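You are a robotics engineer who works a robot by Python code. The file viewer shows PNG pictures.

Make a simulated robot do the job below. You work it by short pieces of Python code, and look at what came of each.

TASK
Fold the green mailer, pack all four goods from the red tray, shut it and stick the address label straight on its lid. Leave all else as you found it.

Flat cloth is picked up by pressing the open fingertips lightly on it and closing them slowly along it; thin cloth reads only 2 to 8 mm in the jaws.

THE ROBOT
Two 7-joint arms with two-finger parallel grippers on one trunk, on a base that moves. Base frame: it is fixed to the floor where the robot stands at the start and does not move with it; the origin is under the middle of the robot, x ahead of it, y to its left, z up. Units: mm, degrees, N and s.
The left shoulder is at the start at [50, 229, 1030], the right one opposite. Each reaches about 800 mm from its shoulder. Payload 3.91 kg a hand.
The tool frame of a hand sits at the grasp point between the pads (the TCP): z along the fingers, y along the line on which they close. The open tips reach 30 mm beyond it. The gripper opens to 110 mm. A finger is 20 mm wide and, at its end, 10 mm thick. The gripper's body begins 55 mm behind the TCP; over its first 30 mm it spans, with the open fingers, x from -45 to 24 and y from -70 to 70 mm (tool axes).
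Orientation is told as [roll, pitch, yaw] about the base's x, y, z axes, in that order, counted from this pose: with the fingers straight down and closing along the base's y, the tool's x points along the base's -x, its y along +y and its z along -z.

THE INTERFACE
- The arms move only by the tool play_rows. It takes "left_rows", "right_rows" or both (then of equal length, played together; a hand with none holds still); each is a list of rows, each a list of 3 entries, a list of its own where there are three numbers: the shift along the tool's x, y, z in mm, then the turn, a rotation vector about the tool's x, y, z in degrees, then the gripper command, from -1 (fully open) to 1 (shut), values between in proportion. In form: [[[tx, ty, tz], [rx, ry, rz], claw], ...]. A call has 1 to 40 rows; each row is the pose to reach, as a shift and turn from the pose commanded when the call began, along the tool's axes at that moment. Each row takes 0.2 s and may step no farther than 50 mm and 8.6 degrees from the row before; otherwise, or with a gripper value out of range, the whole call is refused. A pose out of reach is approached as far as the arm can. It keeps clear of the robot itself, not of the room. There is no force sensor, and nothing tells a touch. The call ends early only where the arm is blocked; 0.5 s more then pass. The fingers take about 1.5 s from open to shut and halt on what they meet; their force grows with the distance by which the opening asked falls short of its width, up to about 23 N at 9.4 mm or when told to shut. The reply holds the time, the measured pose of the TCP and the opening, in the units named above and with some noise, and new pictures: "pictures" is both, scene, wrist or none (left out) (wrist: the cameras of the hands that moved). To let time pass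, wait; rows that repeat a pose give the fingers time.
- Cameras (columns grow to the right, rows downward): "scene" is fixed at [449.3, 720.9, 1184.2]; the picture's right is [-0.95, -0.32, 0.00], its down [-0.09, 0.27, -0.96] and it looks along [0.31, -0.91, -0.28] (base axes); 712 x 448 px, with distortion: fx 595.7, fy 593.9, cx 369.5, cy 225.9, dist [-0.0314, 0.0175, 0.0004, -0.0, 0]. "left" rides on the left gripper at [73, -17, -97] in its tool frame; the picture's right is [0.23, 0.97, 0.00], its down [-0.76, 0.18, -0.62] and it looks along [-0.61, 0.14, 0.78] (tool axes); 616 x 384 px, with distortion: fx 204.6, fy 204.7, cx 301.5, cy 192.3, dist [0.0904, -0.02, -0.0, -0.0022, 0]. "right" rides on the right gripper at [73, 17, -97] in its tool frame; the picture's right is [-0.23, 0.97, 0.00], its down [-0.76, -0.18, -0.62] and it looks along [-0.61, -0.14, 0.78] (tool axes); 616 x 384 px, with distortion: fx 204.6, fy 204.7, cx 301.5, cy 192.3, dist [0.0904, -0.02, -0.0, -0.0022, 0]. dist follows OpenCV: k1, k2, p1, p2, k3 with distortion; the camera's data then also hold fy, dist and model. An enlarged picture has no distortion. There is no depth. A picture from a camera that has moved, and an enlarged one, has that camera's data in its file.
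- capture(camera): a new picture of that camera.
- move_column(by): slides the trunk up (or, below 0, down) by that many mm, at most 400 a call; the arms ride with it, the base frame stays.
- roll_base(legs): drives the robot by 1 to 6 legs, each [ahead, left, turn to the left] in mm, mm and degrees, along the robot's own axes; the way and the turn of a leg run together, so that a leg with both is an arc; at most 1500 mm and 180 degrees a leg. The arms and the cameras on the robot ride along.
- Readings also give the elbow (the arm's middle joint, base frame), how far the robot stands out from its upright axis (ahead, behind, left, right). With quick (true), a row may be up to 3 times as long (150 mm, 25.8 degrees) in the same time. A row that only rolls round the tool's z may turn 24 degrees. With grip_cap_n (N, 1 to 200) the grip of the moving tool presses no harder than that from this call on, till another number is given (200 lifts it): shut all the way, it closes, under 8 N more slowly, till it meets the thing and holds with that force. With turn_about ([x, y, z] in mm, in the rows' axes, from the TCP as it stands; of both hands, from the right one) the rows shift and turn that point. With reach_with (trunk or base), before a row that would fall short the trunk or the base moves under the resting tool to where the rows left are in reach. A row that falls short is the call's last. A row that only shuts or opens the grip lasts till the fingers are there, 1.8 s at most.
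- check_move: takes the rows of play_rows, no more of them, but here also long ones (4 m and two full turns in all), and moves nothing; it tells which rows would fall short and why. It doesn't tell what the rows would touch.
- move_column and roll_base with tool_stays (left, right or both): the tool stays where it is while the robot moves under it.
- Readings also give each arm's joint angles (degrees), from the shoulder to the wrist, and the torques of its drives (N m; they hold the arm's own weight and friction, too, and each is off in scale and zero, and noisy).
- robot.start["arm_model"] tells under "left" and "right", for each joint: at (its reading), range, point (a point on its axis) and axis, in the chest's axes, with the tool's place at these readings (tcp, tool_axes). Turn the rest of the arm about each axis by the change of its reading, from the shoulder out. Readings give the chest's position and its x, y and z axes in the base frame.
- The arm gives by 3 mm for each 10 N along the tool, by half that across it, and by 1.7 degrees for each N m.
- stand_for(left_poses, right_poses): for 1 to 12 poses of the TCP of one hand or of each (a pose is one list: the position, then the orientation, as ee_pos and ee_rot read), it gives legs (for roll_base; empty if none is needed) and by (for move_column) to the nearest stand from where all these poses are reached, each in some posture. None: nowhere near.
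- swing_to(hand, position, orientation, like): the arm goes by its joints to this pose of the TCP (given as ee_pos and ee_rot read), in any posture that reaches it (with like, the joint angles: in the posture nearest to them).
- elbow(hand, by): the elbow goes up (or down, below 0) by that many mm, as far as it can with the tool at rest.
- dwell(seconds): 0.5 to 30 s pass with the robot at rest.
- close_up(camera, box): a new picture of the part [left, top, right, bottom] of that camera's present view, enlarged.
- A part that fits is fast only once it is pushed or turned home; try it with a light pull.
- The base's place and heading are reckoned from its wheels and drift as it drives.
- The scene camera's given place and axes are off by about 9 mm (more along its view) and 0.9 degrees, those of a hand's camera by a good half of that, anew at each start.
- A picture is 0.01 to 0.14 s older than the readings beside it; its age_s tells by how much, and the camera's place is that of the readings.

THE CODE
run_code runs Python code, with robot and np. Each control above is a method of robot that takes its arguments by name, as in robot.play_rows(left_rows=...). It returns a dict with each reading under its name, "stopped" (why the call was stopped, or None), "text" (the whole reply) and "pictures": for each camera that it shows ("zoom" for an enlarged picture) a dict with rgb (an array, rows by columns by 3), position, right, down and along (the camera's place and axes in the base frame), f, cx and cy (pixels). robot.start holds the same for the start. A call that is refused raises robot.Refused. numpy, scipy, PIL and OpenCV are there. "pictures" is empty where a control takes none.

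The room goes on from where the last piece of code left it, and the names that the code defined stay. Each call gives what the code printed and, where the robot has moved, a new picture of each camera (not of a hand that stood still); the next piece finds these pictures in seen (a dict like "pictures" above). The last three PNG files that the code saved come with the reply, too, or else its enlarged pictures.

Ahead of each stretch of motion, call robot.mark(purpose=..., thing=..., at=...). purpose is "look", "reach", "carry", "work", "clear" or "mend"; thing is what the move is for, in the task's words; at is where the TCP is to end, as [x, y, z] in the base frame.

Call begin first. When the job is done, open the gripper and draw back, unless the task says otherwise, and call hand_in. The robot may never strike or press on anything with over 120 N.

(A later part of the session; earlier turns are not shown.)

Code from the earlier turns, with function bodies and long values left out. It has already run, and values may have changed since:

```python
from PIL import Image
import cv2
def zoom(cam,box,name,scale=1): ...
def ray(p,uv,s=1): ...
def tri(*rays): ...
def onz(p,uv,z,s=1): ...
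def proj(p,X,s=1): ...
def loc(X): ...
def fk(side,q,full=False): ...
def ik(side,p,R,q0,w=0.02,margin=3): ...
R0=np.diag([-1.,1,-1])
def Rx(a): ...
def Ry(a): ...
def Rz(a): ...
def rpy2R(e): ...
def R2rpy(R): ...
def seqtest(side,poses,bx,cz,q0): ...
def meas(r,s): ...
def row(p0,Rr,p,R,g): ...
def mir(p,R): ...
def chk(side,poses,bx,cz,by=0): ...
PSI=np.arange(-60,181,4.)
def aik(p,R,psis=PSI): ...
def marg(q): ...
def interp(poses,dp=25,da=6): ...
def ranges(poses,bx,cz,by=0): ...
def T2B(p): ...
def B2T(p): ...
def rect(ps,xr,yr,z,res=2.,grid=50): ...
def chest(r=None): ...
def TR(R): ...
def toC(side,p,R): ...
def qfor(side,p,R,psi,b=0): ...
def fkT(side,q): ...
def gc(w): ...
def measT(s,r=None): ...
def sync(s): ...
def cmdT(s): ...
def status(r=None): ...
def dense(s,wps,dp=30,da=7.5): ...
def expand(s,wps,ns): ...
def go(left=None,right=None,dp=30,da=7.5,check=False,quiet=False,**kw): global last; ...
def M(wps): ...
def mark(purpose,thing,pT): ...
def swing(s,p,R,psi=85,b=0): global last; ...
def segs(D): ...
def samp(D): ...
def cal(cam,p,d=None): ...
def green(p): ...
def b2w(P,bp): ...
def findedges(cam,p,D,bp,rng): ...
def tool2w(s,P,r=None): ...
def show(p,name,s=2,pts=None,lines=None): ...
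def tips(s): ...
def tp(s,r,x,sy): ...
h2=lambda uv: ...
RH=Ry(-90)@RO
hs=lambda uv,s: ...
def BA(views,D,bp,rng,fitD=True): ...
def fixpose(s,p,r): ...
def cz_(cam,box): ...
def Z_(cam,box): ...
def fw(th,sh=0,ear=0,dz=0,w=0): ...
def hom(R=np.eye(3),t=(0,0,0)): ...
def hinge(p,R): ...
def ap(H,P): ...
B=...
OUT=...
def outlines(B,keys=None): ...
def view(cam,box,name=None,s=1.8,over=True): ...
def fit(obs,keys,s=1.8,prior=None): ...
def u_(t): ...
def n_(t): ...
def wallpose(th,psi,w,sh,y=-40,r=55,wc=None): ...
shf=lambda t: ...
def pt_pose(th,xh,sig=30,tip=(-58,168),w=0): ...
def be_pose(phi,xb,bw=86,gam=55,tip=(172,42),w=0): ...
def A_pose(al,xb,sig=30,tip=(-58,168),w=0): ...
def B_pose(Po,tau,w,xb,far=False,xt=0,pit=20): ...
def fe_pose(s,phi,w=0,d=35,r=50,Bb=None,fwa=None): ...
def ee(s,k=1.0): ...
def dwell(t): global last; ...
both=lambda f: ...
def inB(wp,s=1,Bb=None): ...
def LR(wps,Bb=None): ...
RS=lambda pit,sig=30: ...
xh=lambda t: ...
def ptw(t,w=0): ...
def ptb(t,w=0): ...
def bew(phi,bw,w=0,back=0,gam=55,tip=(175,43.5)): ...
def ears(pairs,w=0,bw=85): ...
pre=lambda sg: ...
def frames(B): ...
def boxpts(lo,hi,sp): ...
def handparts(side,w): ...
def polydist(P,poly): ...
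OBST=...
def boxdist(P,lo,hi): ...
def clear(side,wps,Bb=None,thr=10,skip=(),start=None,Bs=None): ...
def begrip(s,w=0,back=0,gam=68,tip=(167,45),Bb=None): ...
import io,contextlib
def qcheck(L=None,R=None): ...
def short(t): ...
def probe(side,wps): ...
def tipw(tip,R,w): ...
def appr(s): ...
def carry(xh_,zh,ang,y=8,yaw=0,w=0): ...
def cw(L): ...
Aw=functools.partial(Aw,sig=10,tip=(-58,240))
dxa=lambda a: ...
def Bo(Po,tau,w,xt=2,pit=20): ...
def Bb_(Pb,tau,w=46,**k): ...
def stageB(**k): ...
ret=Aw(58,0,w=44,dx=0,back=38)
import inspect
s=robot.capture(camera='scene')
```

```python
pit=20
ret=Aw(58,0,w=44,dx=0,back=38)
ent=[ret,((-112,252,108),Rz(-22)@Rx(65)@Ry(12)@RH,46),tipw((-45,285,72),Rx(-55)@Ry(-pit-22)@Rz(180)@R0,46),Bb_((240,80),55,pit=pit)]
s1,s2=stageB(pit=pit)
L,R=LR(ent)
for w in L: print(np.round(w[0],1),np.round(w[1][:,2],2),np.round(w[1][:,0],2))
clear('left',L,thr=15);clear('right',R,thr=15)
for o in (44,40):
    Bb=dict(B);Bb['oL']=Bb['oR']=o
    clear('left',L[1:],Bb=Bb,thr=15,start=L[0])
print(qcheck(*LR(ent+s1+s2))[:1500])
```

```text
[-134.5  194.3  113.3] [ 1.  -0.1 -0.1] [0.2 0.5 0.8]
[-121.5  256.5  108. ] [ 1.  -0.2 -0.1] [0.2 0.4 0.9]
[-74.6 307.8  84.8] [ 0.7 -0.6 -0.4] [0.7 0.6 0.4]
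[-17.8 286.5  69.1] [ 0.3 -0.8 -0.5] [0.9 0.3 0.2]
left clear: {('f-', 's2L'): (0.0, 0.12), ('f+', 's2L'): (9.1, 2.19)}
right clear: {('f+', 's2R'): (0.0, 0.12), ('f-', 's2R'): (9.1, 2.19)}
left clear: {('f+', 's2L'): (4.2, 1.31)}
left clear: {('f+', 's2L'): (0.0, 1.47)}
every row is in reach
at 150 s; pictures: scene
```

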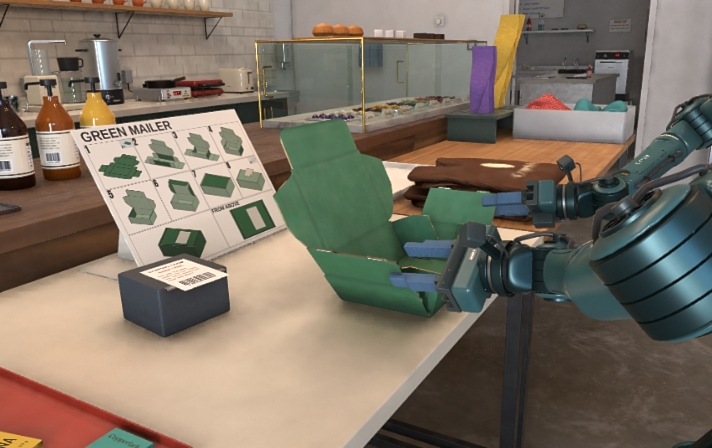

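```python
ret0=Aw(54,0,w=44,dx=0,back=8);ret=Aw(52,0,w=44,dx=0,back=36)
ent=[ret0,ret,((-114,256,106),Rz(-22)@Rx(65)@Ry(12)@RH,46)]
L,R=LR(ent)
Bb=dict(B);Bb['oL']=Bb['oR']=44
clear('left',L,Bb=Bb,thr=15);clear('right',R,Bb=Bb,thr=15)
mark('reach','side walls of the green mailer',inB(Bb_((240,80),55,pit=pit))[0])
go(L,R)
p,im=view('left',[0,0,616,384],'b.png')
p2,im2=view('right',[0,0,616,384],'c.png')
p3,im3=view('scene',[260,110,560,330],'a.png')
```

```text
left clear: {('f-', 's2L'): (0.0, 0.25)}
right clear: {('f+', 's2R'): (0.0, 0.25)}
NOTE ["left joints allow a turn about the tool's z of: [150.0, -210.0]", "right joints allow a turn about the tool's z of: [210.0, -150.0]"]
left T [-123.8  262.6  106.7] err [-0.3  2.1  0.7] rot [-0.   0.2 -0. ] gap 45.9 q [ 42.  65. -91. 112. -59. -52. -30.]
right T [-123.3 -251.9  106.6] err [ 0.2 -0.4  0.6] rot [-0.   0.1 -0.3] gap 46.3 q [ 41.  64. -89. 112. -59. -51. -31.]
t 151.9 chest [-603.7    6.2  400.2] stopped None
at 152 s; pictures: scene, right, left, b.png, c.png, a.png
```

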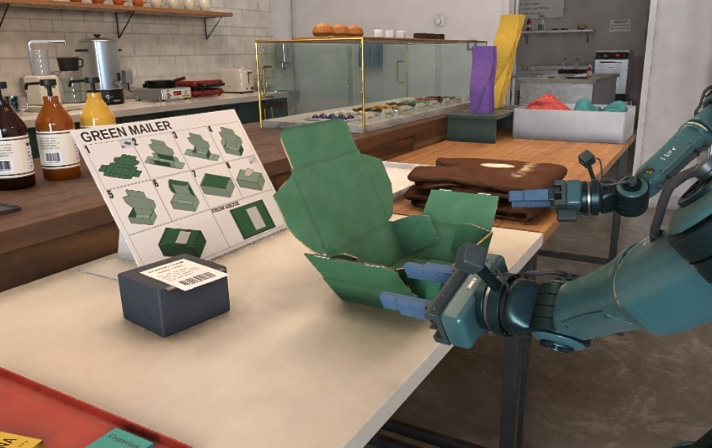

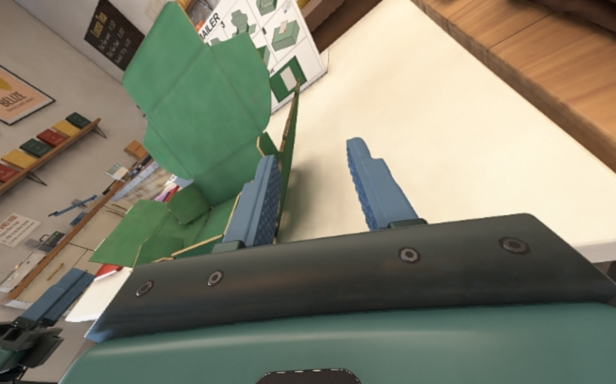

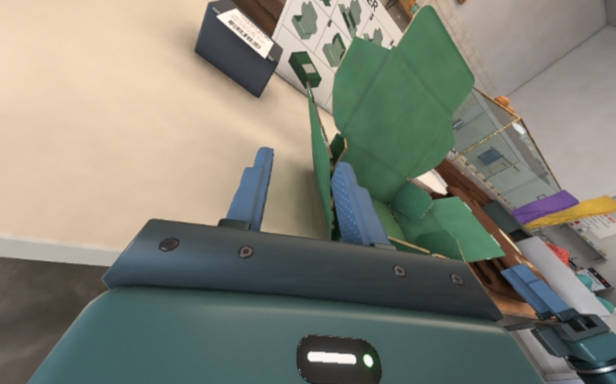

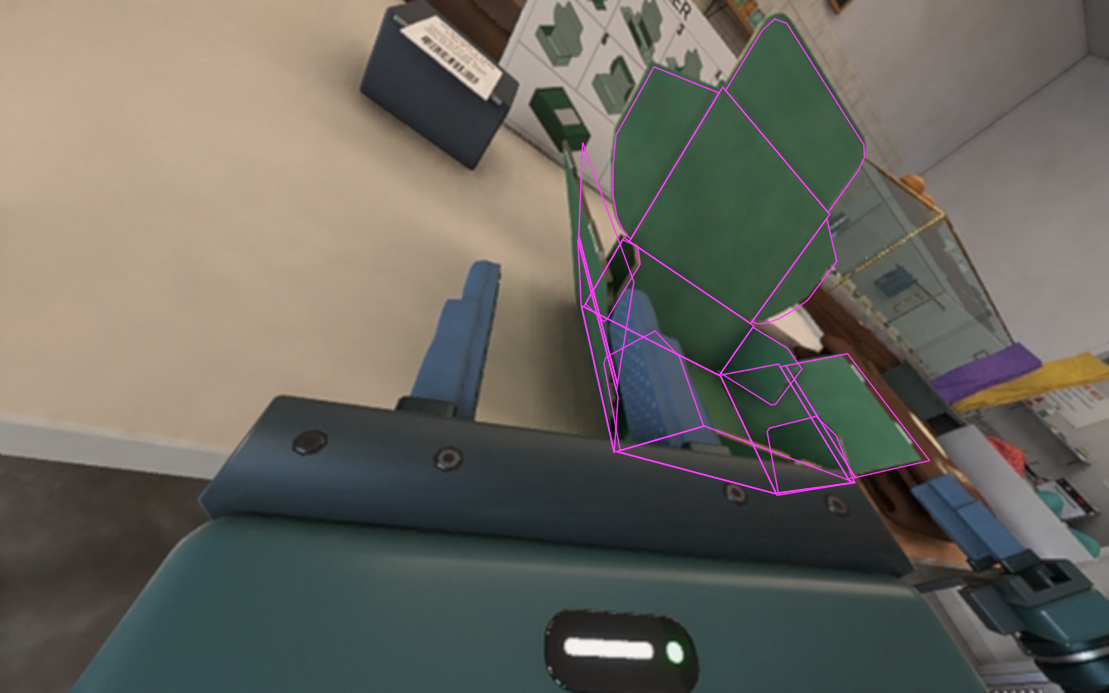

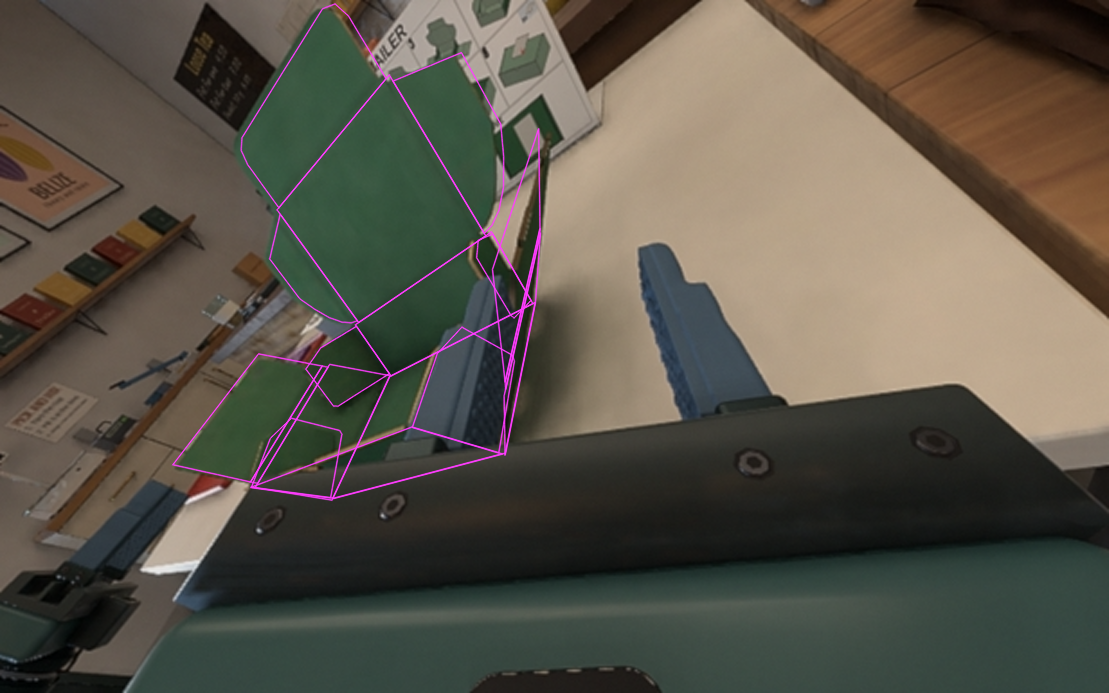

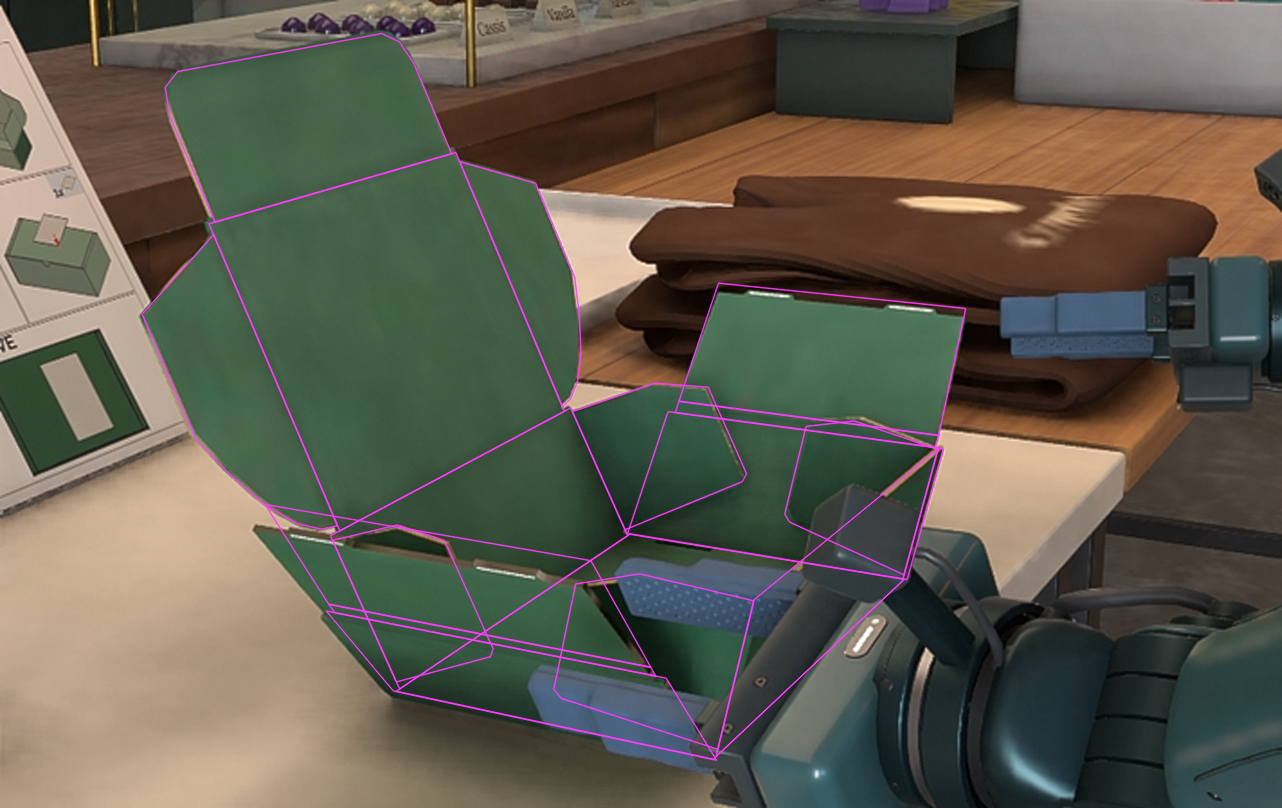

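```python
B['s1L']=B['s2L']=B['s1R']=B['s2R']=0
fit([(p3,'s2L',(70.9,275.5,1.5),(255,527)),(p3,'s2L',(-70.9,275.5,1.5),(585,583)),(p3,'s2R',(70.9,-275.5,1.5),(716,292)),(p3,'s2R',(-70.9,-275.5,1.5),(963,316))],['oL','oR'])
ent2=[((-100,298,94),Rz(-30)@Rx(75)@Ry(17)@RH,46),tipw((-42,292,68),Rx(-55)@Ry(-pit-22)@Rz(180)@R0,46),Bb_((243,76),55,pit=pit)]
L,R=LR(ent2)
for w in L: print(np.round(w[0],1),np.round(w[1][:,2],2),np.round(w[1][:,0],2))
clear('left',L,thr=20);clear('right',R,thr=20)
show(p3,'a.png',1.8,lines=outlines(B))
print(qcheck(*LR(ent2+s1+s2))[:1500])
```

```text
{'oL': 45.9, 'oR': 46.9} res mm [-0.2 -0.8 -1.3  0.2  3.2 -1.8  2.7 -0.9]
[-109.5  302.5   94. ] [ 1.  -0.2 -0.1] [0.1 0.2 1. ]
[-71.6 314.8  80.8] [ 0.7 -0.6 -0.4] [0.7 0.6 0.4]
[-17.8 289.5  65.1] [ 0.3 -0.8 -0.5] [0.9 0.3 0.2]
left clear: {('f+', 's2L'): (15.2, 0.31), ('f-', 'table'): (20.0, 3.0)}
right clear: {('f-', 's2R'): (15.7, 0.31), ('f+', 'table'): (20.0, 3.0)}
every row is in reach
at 152 s; pictures: scene, a.png
```

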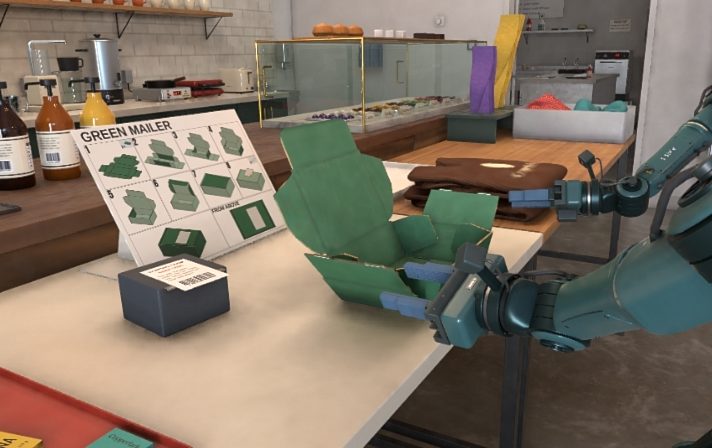

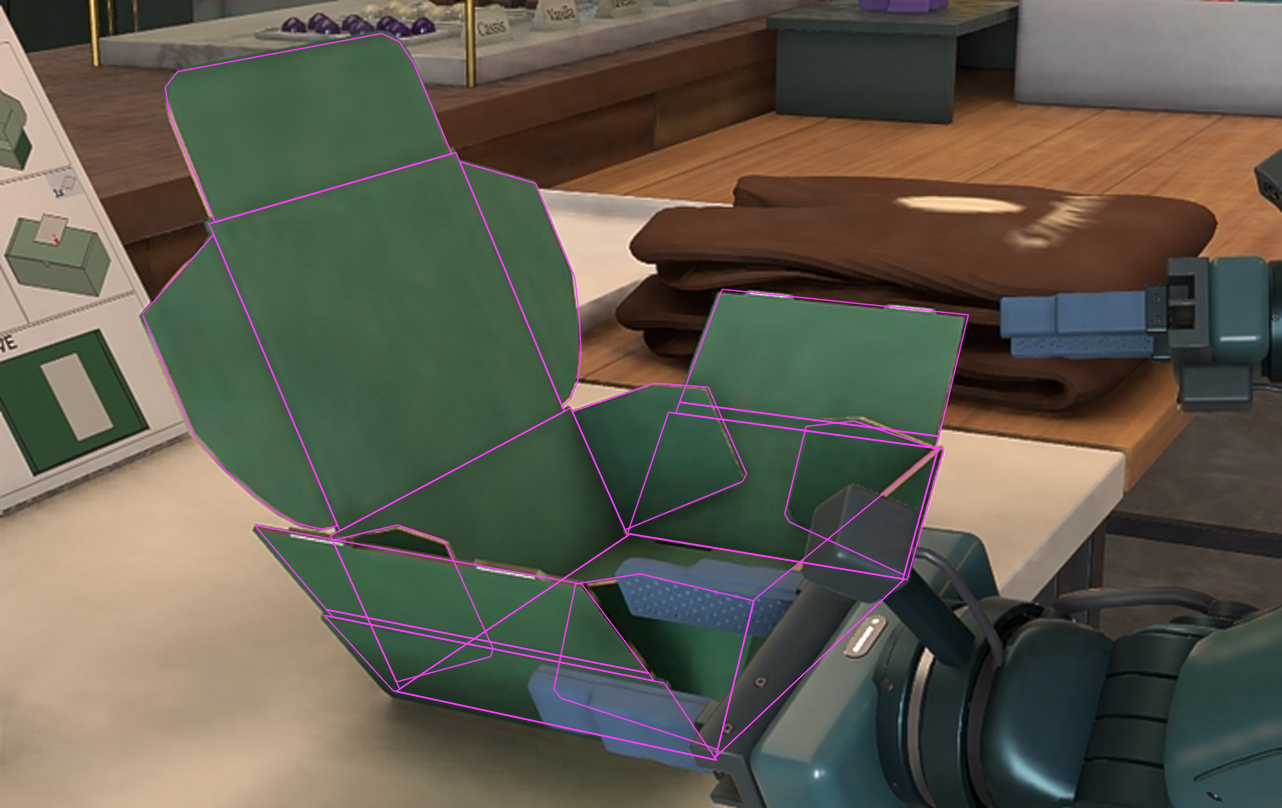

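```python
go(L,R,da=6)
p,im=view('left',[0,0,616,384],'b.png')
p2,im2=view('right',[0,0,616,384],'c.png')
p3,im3=view('scene',[200,90,620,370],'a.png')
```

```text
NOTE ["left joints allow a turn about the tool's z of: [310.0, -40.0]", "right joints allow a turn about the tool's z of: [40.0, -310.0]"]
left T [-17.  290.8  67.5] err [0.8 1.2 2.3] rot [ 0.3 -0.  -0. ] gap 45.9 q [  87.   39. -144.   54. -152.  -52.  133.]
right T [ -16.  -281.3   66.2] err [ 1.8 -0.8  1. ] rot [ 0.  -0.1 -0.2] gap 46.3 q [  86.   38. -145.   52. -151.  -53.  134.]
t 155.7 chest [-605.2    5.2  398.6] stopped None
at 156 s; pictures: scene, right, left, b.png, c.png, a.png
```

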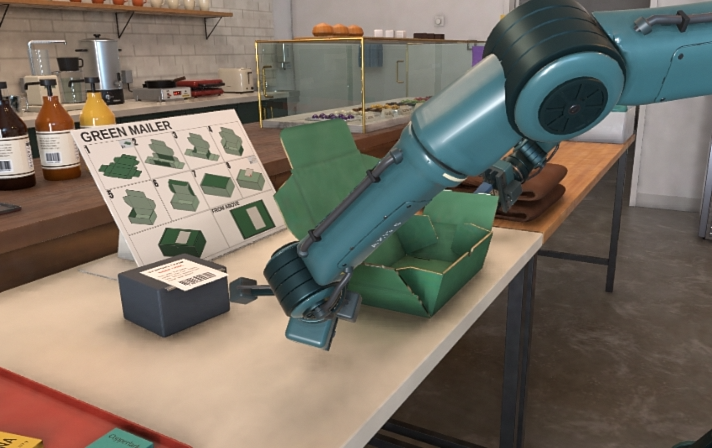

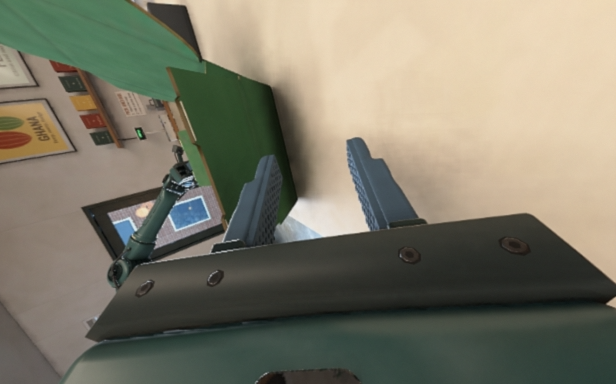

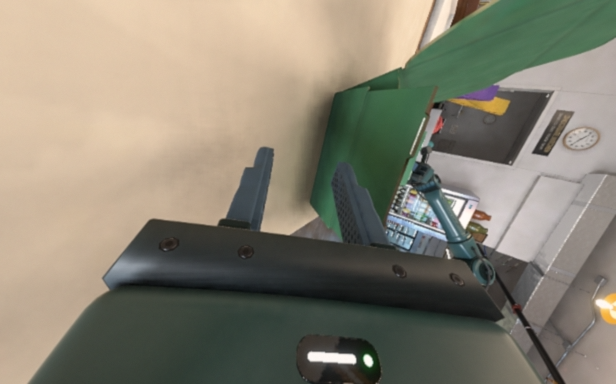

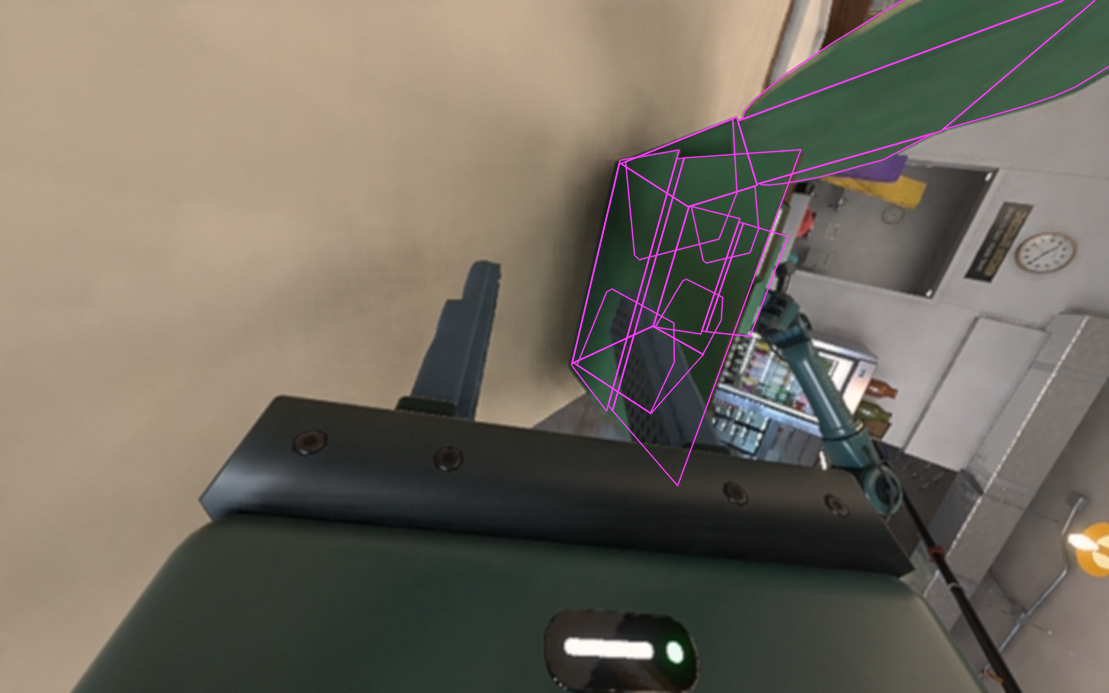

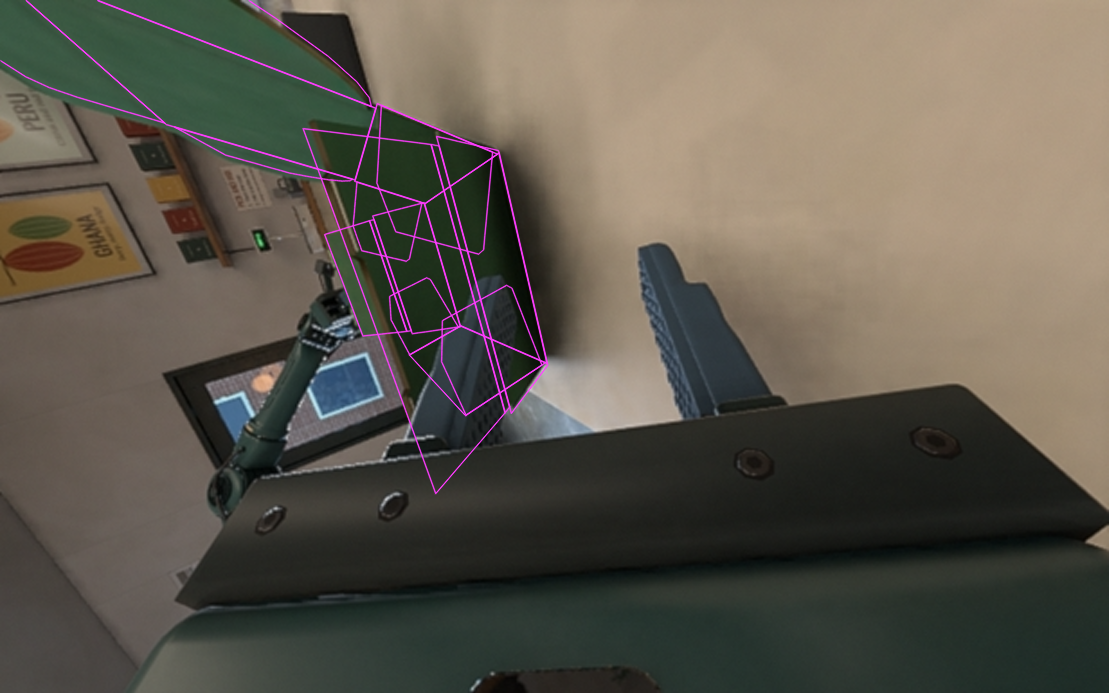

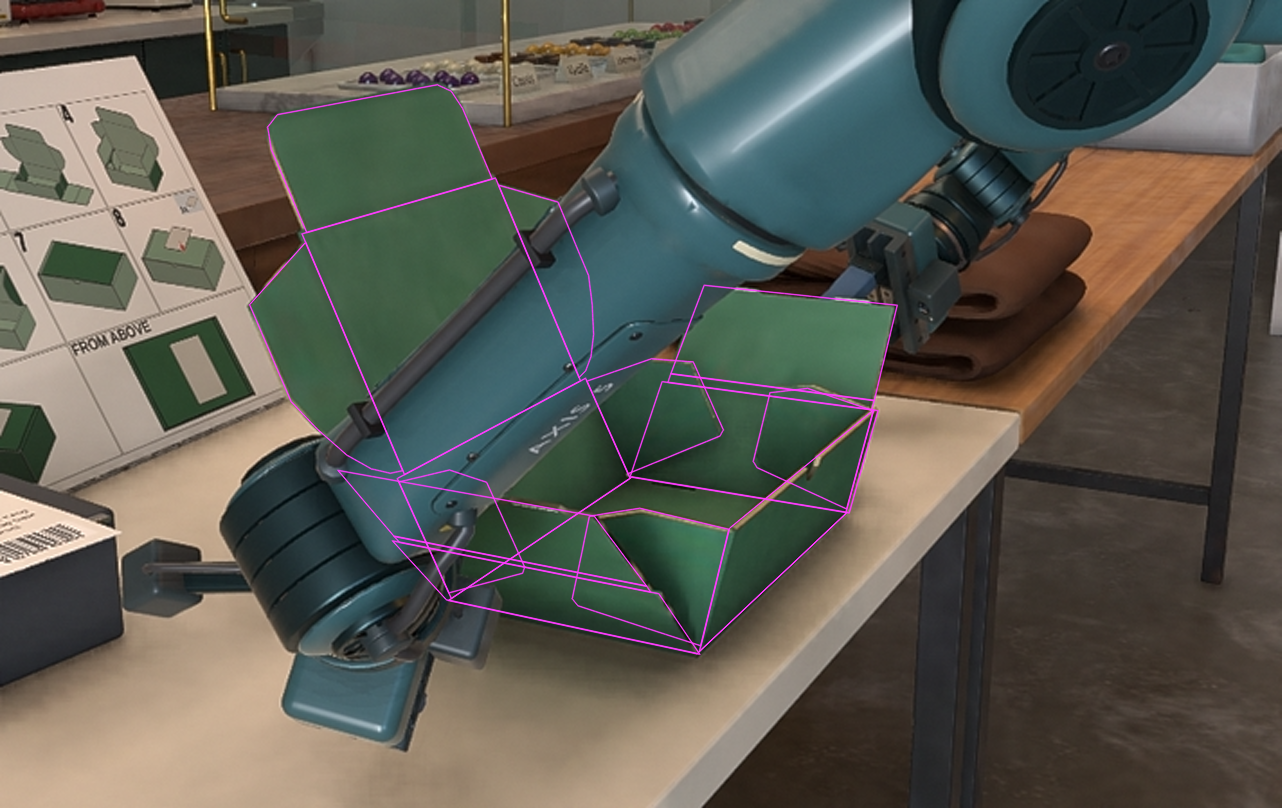

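```python
L,R=LR(s1[:6])
sk=('oL','oR','s1L','s1R','s2L','s2R')
clear('left',L,thr=15,skip=sk);clear('right',R,thr=15,skip=sk)
mark('work','fold the side walls of the green mailer over the ears',inB(s2[-1])[0])
go(L,R,dp=12)
B.update(oL=88,oR=88,s1L=15,s2L=15,s1R=15,s2R=15)
p,im=view('left',[150,0,530,280],'b.png')
p2,im2=view('right',[80,0,460,280],'c.png')
p3,im3=view('scene',[260,110,560,330],'a.png')
```

```text
left clear: {}
right clear: {}
NOTE ['left hand out of reach, approached as far as the arm can: row 14 (row 14: joint 3, 5 at its end (1 is at the shoulder); short by 9.0 mm and 3.0 degrees)', 'right hand out of reach, approached as far as the arm can: row 14 (row 14: joint 3, 5 at its end (1 is at the shoulder); short by 9.0 mm and 3.0 degrees)', "left joints allow a turn about the tool's z of: [320.0, -20.0]", "right joints allow a turn about the tool's z of: [20.0, -320.0]"]
left T [-16.2 169.5  99.9] err [0. 0. 0.] rot [0. 0. 0.] gap 45.9 q [ 102.   30. -148.   78. -162.  -21.  147.]
right T [ -18.1 -160.6   99. ] err [0. 0. 0.] rot [0. 0. 0.] gap 46.0 q [ 102.   29. -148.   77. -161.  -22.  146.]
t 158.7 chest [-604.     5.2  399.3] stopped None
Traceback (most recent call last):
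  File "code77", line 5, in <module>
    go(L,R,dp=12)
    ~~^^^^^^^^^^^
  File "code16", line 49, in go
    status();raise RuntimeError('stopped')
             ^^^^^^^^^^^^^^^^^^^^^^^^^^^^^
RuntimeError: stopped
at 159 s; pictures: scene, right, left
```

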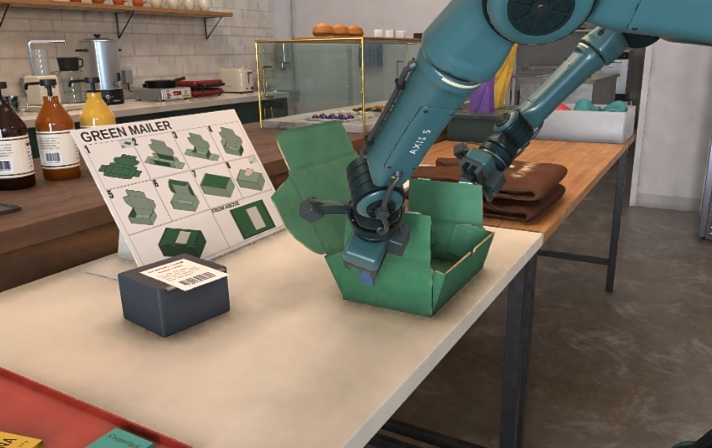

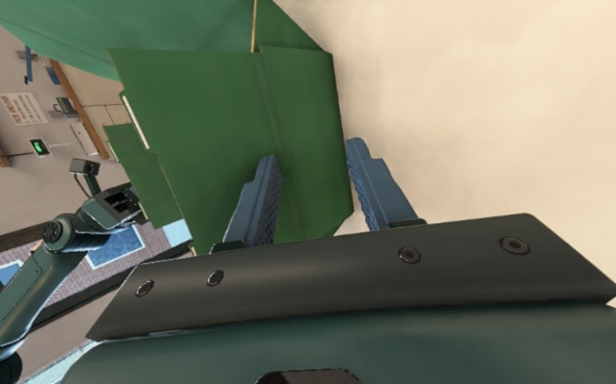

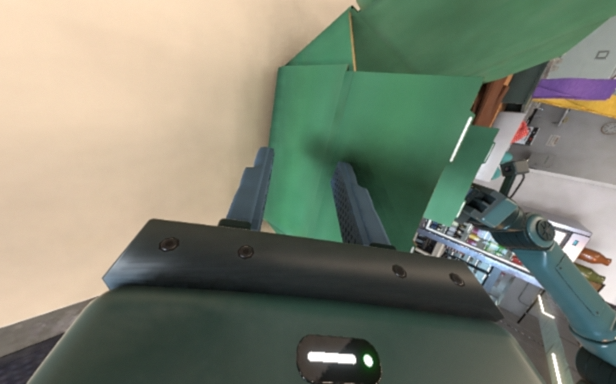

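```python
print(PSI)
print([ (j['range']) for j in robot.start['arm_model']['left']['joints']] if 'joints' in robot.start['arm_model']['left'] else robot.start['arm_model']['left'])
pc,Rc=measT('left')
for pit_ in (20,30,12,5):
    s1_,s2_=stageB(pit=pit_)
    print('pit',pit_)
    poses=[('cur',pc,Rc)]+[(str(i),)+inB(w)[:2] for i,w in enumerate(s1_[4:]+s2_)]
    ranges(poses,-604,399,5)
for psi in range(40,160,10):
    print(psi,np.round(qfor('left',pc,Rc,psi,0)),np.round(qfor('left',pc,Rc,psi,1)))
```

```text
[-60. -56. -52. -48. -44. -40. -36. -32. -28. -24. -20. -16. -12.  -8.  -4.   0.   4.   8.  12.  16.  20.  24.  28.  32.  36.  40.  44.  48.  52.  56.  60.  64.  68.
  72.  76.  80.  84.  88.  92.  96. 100. 104. 108. 112. 116. 120. 124. 128. 132. 136. 140. 144. 148. 152. 156. 160. 164. 168. 172. 176. 180.]
{'at': [99.63, 33.44, -66.7, 104.32, 106.23, -115.17, 76.23], 'range': [[-66.0, 170.0], [-23.0, 147.0], [-147.0, 147.0], [2.0, 144.0], [-164.0, 164.0], [-115.0, 115.0], [-172.0, 172.0]], 'point': [[50.0, 164.6, 0.0], [50.0, 229.0, 0.0], [126.5, 280.2, 13.0], [313.7, 384.5, 52.8], [352.5, 307.0, 98.7], [396.5, 127.7, 185.4], [396.5, 127.7, 130.4]], 'axis': [[0.0, -1.0, 0.0], [-0.1673, 0.0, 0.9859], [-0.8227, -0.551, -0.1396], [0.3685, -0.3301, -0.869], [-0.2158, 0.8789, -0.4254], [-0.9712, -0.2383, 0.0003], [0.0002, 0.0002, 1.0]], 'slides': [False, False, False, False, False, False, False], 'tcp': [396.5, 127.7, -4.6], 'tool_axes': [[-1.0, -0.0003, 0.0002], [-0.0003, 1.0, -0.0002], [-0.0002, -0.0002, -1.0]]}
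pit 20
    cur  |...+++++.......++++++###################+++......+........... |.......+++#####################################+++...........
      0  |..+++++........++++++##################+++...+............... |.......+++#####################################++............
      1  |....+++.......+++++########################++................ |........++++###################################+++...........
      2  |......+.......++++#############################++............ |...........+++##################################++...........
      3  |..............++++###############################++.......... |.............+++#################################++..........
      4  |..............++++###############################+++......... |.................+++#############################+++.........
      5  |..............++++################################+++........ |....................+++###########################+++........
      6  |...............++++###############################+++........ |...........++..........+++########################+++........
      7  |...............++++###############################+++........ |...........+++..........+++#######################+++........
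      8  |...............++++###############################+++........ |...........++...........+++#######################+++........
pit 30
    cur  |...+++++.......++++++###################+++......+........... |.......+++#####################################+++...........
      0  |....+++.......+++++########################+..+++............ |......++++#####################################++............
      1  |......+......+++++#############################.+............ |........++++###################################++............
      2  |.............++++###############################++........... |...........++++#################################++...........
      3  |.............++++###############################+++.......... |..............++++##############################+++..........
      4  |..............+++################################+++......... |..................++++###########################+++.........
      5  |..............++++################################+++........ |......................+++++#######################+++........
      6  |...............+++################################+++........ |...........++............++++#####################+++........
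      7  |...............+++################################+++........ |...........+++............+++++###################+++........
      8  |...............++++###############################+++........ |...........+++............++++####################+++........
pit 12
    cur  |...+++++.......++++++###################+++......+........... |.......+++#####################################+++...........
      0  |++++++++........+++++++++++####+++++++++.....+............... |.......+++#####################################+++...........
      1  |..+++++........+++++++#################+++++................. |.........++#####################################++...........
      2  |....+++.......++++++########################+++.............. |...........+++##################################+++..........
      3  |......+.......+++++#############################+++.......... |.............+++#################################++..........
      4  |..............+++++##############################+++......... |................+++##############################+++.........
      5  |..............+++++###############################+++........ |.........+.........+++############################+++........
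      6  |...............++++###############################+++........ |..........++.........+++##########################+++........
      7  |...............++++################################++........ |..........+++.........+++##########################++........
      8  |...............++++###############################+++........ |..........+++.........+++#########################+++........
pit 5
    cur  |...+++++.......++++++###################+++......+........... |.......+++#####################################+++...........
      0  |++++++++...........++++++++++++++++++........+............... |........++######################################++...........
      1  |++++++++........+++++++++++++#+++++++++++.................... |+........+++####################################+++..........
      2  |..+++++........+++++++###################+++++............... |..+........++####################################++..........
      3  |....+++........+++++#########################++++............ |.............++##################################+++.........
      4  |......+........+++++##############################++......... |......+.........++################################++.........
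      5  |...............+++++##############################+++........ |........++........+++#############################+++........
      6  |..............++++++###############################++........ |.........+++.........++############################++........
      7  |..............++++++###############################++........ |.........++++.........++###########################++........
      8  |...............+++++###############################++........ |.........++++........+++###########################++........
40 [  38.   29.  -31.   78.   71.  -67. -156.] [  38.   29.  -31.   78. -109.   67.   24.]
50 [  43.   34.  -41.   78.   78.  -61. -154.] [  43.   34.  -41.   78. -102.   61.   26.]
60 [  48.   38.  -52.   78.   85.  -54. -153.] [ 48.  38. -52.  78. -95.  54.  27.]
70 [  55.   42.  -64.   78.   92.  -48. -153.] [ 55.  42. -64.  78. -88.  48.  27.]
80 [  63.   44.  -77.   78.  101.  -42. -154.] [ 63.  44. -77.  78. -79.  42.  26.]
90 [  71.   44.  -91.   78.  111.  -36. -157.] [ 71.  44. -91.  78. -69.  36.  23.]
100 [  80.   43. -105.   78.  123.  -30. -162.] [  80.   43. -105.   78.  -57.   30.   18.]
110 [  88.   41. -118.   78.  139.  -25. -171.] [  88.   41. -118.   78.  -41.   25.    9.]
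120 [  94.   38. -130.   78.  159.  -22.  175.] [  94.   38. -130.   78.  -21.   22.   -5.]
130 [ 100.   33. -141.   78. -177.  -21.  158.] [ 100.   33. -141.   78.    3.   21.  -22.]
140 [ 104.   28. -151.   78. -154.  -22.  141.] [ 104.   28. -151.   78.   26.   22.  -39.]
150 [ 106.   23. -160.   78. -134.  -26.  128.] [ 106.   23. -160.   78.   46.   26.  -52.]
at 159 s; pictures: none, as the robot has not moved
```

```python
B.update(oL=88,oR=88,s1L=0,s2L=0,s1R=0,s2R=0)
p,im=view('left',[150,0,530,280],'b.png')
p2,im2=view('right',[80,0,460,280],'c.png')
for s_,sg in(('left',1),('right',-1)):
    pc,Rc=measT(s_);e=Rc[:,1]*(1 if Rc[1,1]*sg>0 else -1)
    print(s_,'inner back tip',pc+30*Rc[:,2]-33*e-[B['x'],B['y'],0],'z',Rc[:,2],'tau',np.degrees(np.arctan2(-e[2],e[1]*sg)),'pit',np.degrees(np.arcsin(Rc[0,2])))
for Pb,tau in(((124,102),44),((112,101),38),((92,97),33)):
  for pit_ in (28,34,38,42,46):
    w=inB(Bb_(Pb,tau,pit=pit_))
    print(Pb,tau,pit_,*[np.round(qfor('left',w[0],w[1],psi,0))[[2,4,5,6]] for psi in (100,110,120,130,136)])
```

```text
left inner back tip [  3.5 121.6 100.1] z [ 0.3 -0.6 -0.7] tau 40.57231483746879 pit 20.463790179251053
right inner back tip [   1.9 -121.8   99.2] z [ 0.4  0.6 -0.7] tau 40.73588098786421 pit 20.498586054589286
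(124, 102) 44 28 [-105.  117.  -18. -156.] [-119.  139.  -13. -172.] [-132.  179.  -10.  156.] [-143. -141.  -12.  123.] [-149. -126.  -15.  111.]
(124, 102) 44 34 [-105.   89.  -11. -129.] [-120.  100.   -4. -133.] [-132. -104.   -3.   77.] [-143.  -90.  -10.   70.] [-149.  -86.  -15.   71.]
(124, 102) 44 38 [-105.   54.  -10.  -95.] [-120.   12.   -5.  -46.] [-132.  -46.   -8.   19.] [-143.  -62.  -14.   42.] [-149.  -65.  -18.   49.]
(124, 102) 44 42 [-105.   20.  -12.  -63.] [-120.  -11.  -11.  -24.] [-132.  -35.  -14.    8.] [-143.  -47.  -19.   27.] [-149.  -51.  -22.   36.]
(124, 102) 44 46 [-105.    0.  -16.  -44.] [-119.  -18.  -17.  -18.] [-132.  -32.  -20.    3.] [-143.  -40.  -25.   19.] [-149.  -43.  -28.   27.]
(112, 101) 38 28 [-105.   94.  -22. -135.] [-118.  105.  -15. -138.] [-130.  126.   -9. -152.] [-141. -175.   -6.  155.] [-147. -136.   -7.  121.]
(112, 101) 38 34 [-105.   68.  -18. -110.] [-119.   63.  -11.  -98.] [-131.   39.   -6.  -67.] [-142.  -37.   -5.   17.] [-148.  -57.   -9.   41.]
(112, 101) 38 38 [-105.   47.  -18.  -90.] [-119.   33.  -13.  -68.] [-131.    5.  -10.  -34.] [-142.  -26.  -12.    5.] [-148.  -38.  -14.   21.]
(112, 101) 38 42 [-105.   27.  -19.  -72.] [-119.   12.  -17.  -49.] [-131.   -6.  -16.  -23.] [-142.  -23.  -18.    1.] [-148.  -30.  -20.   13.]
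(112, 101) 38 46 [-105.   12.  -23.  -58.] [-119.    0.  -22.  -38.] [-131.  -12.  -23.  -18.] [-142.  -22.  -25.   -0.] [-147.  -27.  -27.    9.]
(92, 97) 33 28 [-103.   79.  -27. -121.] [-116.   84.  -20. -118.] [-128.   90.  -13. -117.] [-139.  101.   -6. -121.] [-145.  129.   -2. -145.]
(92, 97) 33 34 [-104.   58.  -25. -101.] [-117.   55.  -19.  -91.] [-129.   45.  -13.  -74.] [-139.   21.   -9.  -42.] [-145.   -3.   -9.  -14.]
(92, 97) 33 38 [-104.   43.  -25.  -88.] [-117.   36.  -21.  -73.] [-129.   24.  -17.  -53.] [-139.    5.  -15.  -27.] [-145.   -8.  -15.  -10.]
(92, 97) 33 42 [-104.   29.  -27.  -75.] [-117.   21.  -24.  -59.] [-129.   10.  -22.  -41.] [-139.   -2.  -21.  -20.] [-145.  -10.  -22.   -8.]
(92, 97) 33 46 [-104.   17.  -30.  -65.] [-117.   10.  -28.  -50.] [-129.    2.  -27.  -33.] [-139.   -7.  -28.  -17.] [-145.  -11.  -28.   -7.]
at 159 s; pictures: b.png, c.png
```

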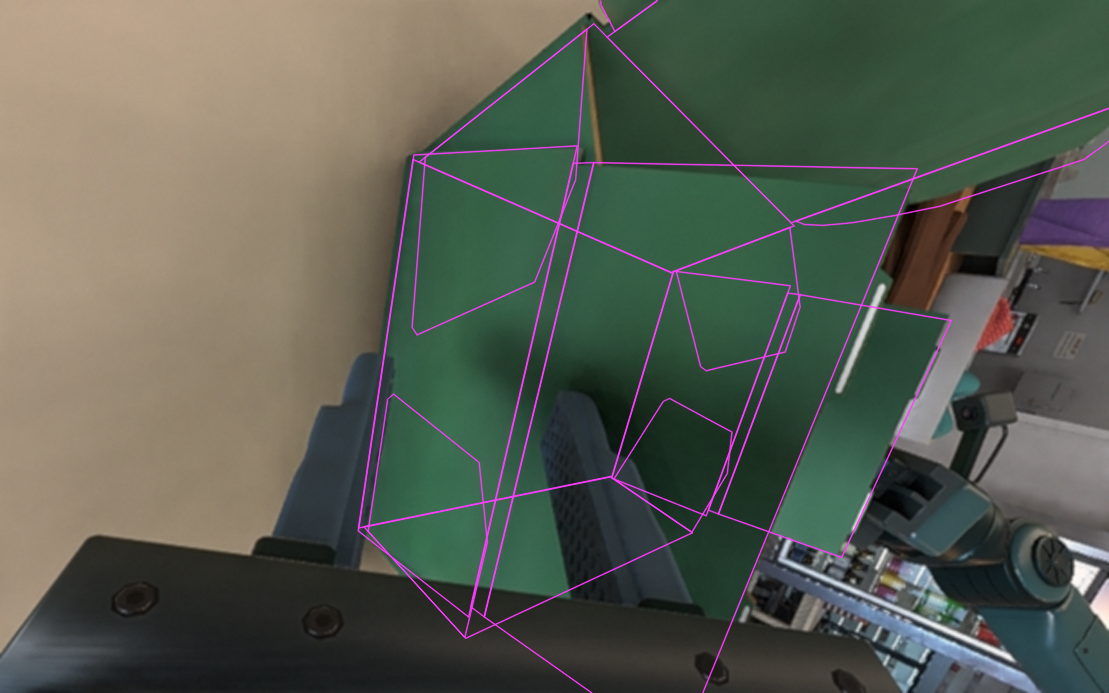

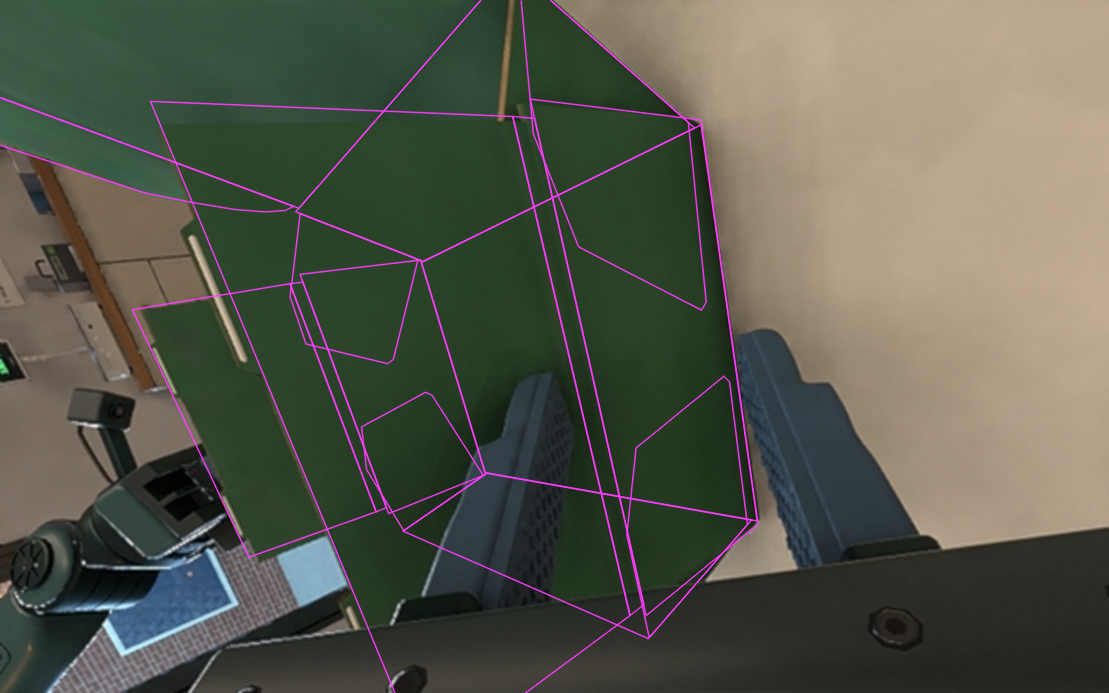

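```python
s1b=[Bb_((122,101),44,pit=27),Bb_((121,101),44,pit=34),Bb_((112,101),39,pit=39),Bb_((94,97),33,pit=35),Bo((124.5,62),28,46,pit=27)]
def wallstate(wp,bw=None):
    X=handparts('left',wp[2]);P=np.concatenate([X['f+'],X['f-']])@wp[1].T+wp[0]
    Bb=dict(B);Bb.update(x=0,y=0,yaw=0,oL=90,oR=90)
    best=None
    for be in np.arange(180,-1,-1):
        Bb.update(s1L=min(be/2,90),s2L=be/2,s1R=be/2,s2R=be/2)
        Q=ap(np.linalg.inv(frames(Bb)['s2L']),P);m=(abs(Q[:,0])<72)&(Q[:,1]>202)&(Q[:,1]<276)&(Q[:,2]>0)&(Q[:,2]<8)
        if m.any() and be<150: break
        if m.any() and best is not None: break
        if not m.any(): best=be
    Bb=dict(B);Bb.update(oL=90,oR=90,s1L=best/2,s2L=best/2,s1R=best/2,s2R=best/2)
    if bw: Bb['bw']=bw
    return best,Bb
for w in s1b:
    be,Bb=wallstate(w);print(be)
    clear('left',[inB(w)],Bs=[Bb],thr=20,skip=[(f,k) for f in('f+','f-') for k in OUT])
L,R=LR(s1b)
with contextlib.redirect_stdout(io.StringIO()) as f: t=go(L,R,dp=12,da=3,check=True)
print(f.getvalue()[:900])
L,R=LR(s1b+s2)
with contextlib.redirect_stdout(io.StringIO()) as f: t=go(L,R,dp=12,da=3,check=True)
print(f.getvalue()[:900])
```

```text
9
left clear: {}
15
left clear: {}
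42
left clear: {}
79
left clear: {}
96
left clear: {}
check 16 every row is in reach

check 28 every row is in reach
at 159 s; pictures: scene
```

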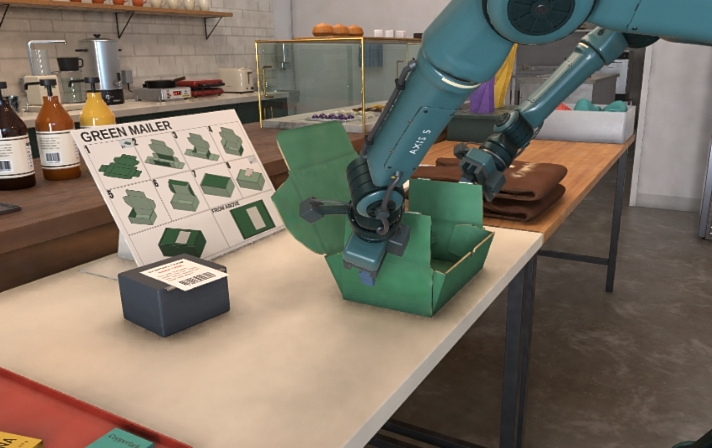

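```python
L,R=LR(s1b[:4])
mark('work','fold the inner side walls of the green mailer over the ears',inB(s2[-1])[0])
go(L,R,dp=12,da=3)
B.update(oL=90,oR=90,s1L=35,s2L=35,s1R=35,s2R=35)
p,im=view('left',[150,0,530,280],'b.png',over=False)
p2,im2=view('right',[80,0,460,280],'c.png',over=False)
p3,im3=view('scene',[260,110,560,330],'a.png',over=False)
```

```text
NOTE ["left joints allow a turn about the tool's z of: [310.0, -160.0]", "right joints allow a turn about the tool's z of: [160.0, -310.0]"]
left T [-27.1 141.2 100.8] err [-2.4  1.6  1.1] rot [0.2 0.  0.4] gap 44.8 q [  93.   39. -126.   93. -137.   16.  106.]
right T [ -23.6 -132.2   99.9] err [ 1.1 -1.6  0.2] rot [-0.5 -0.1 -0.1] gap 45.0 q [  94.   37. -127.   91. -135.   15.  105.]
t 161.5 chest [-605.4    5.   396.3] stopped None
at 162 s; pictures: scene, right, left, b.png, c.png, a.png
```

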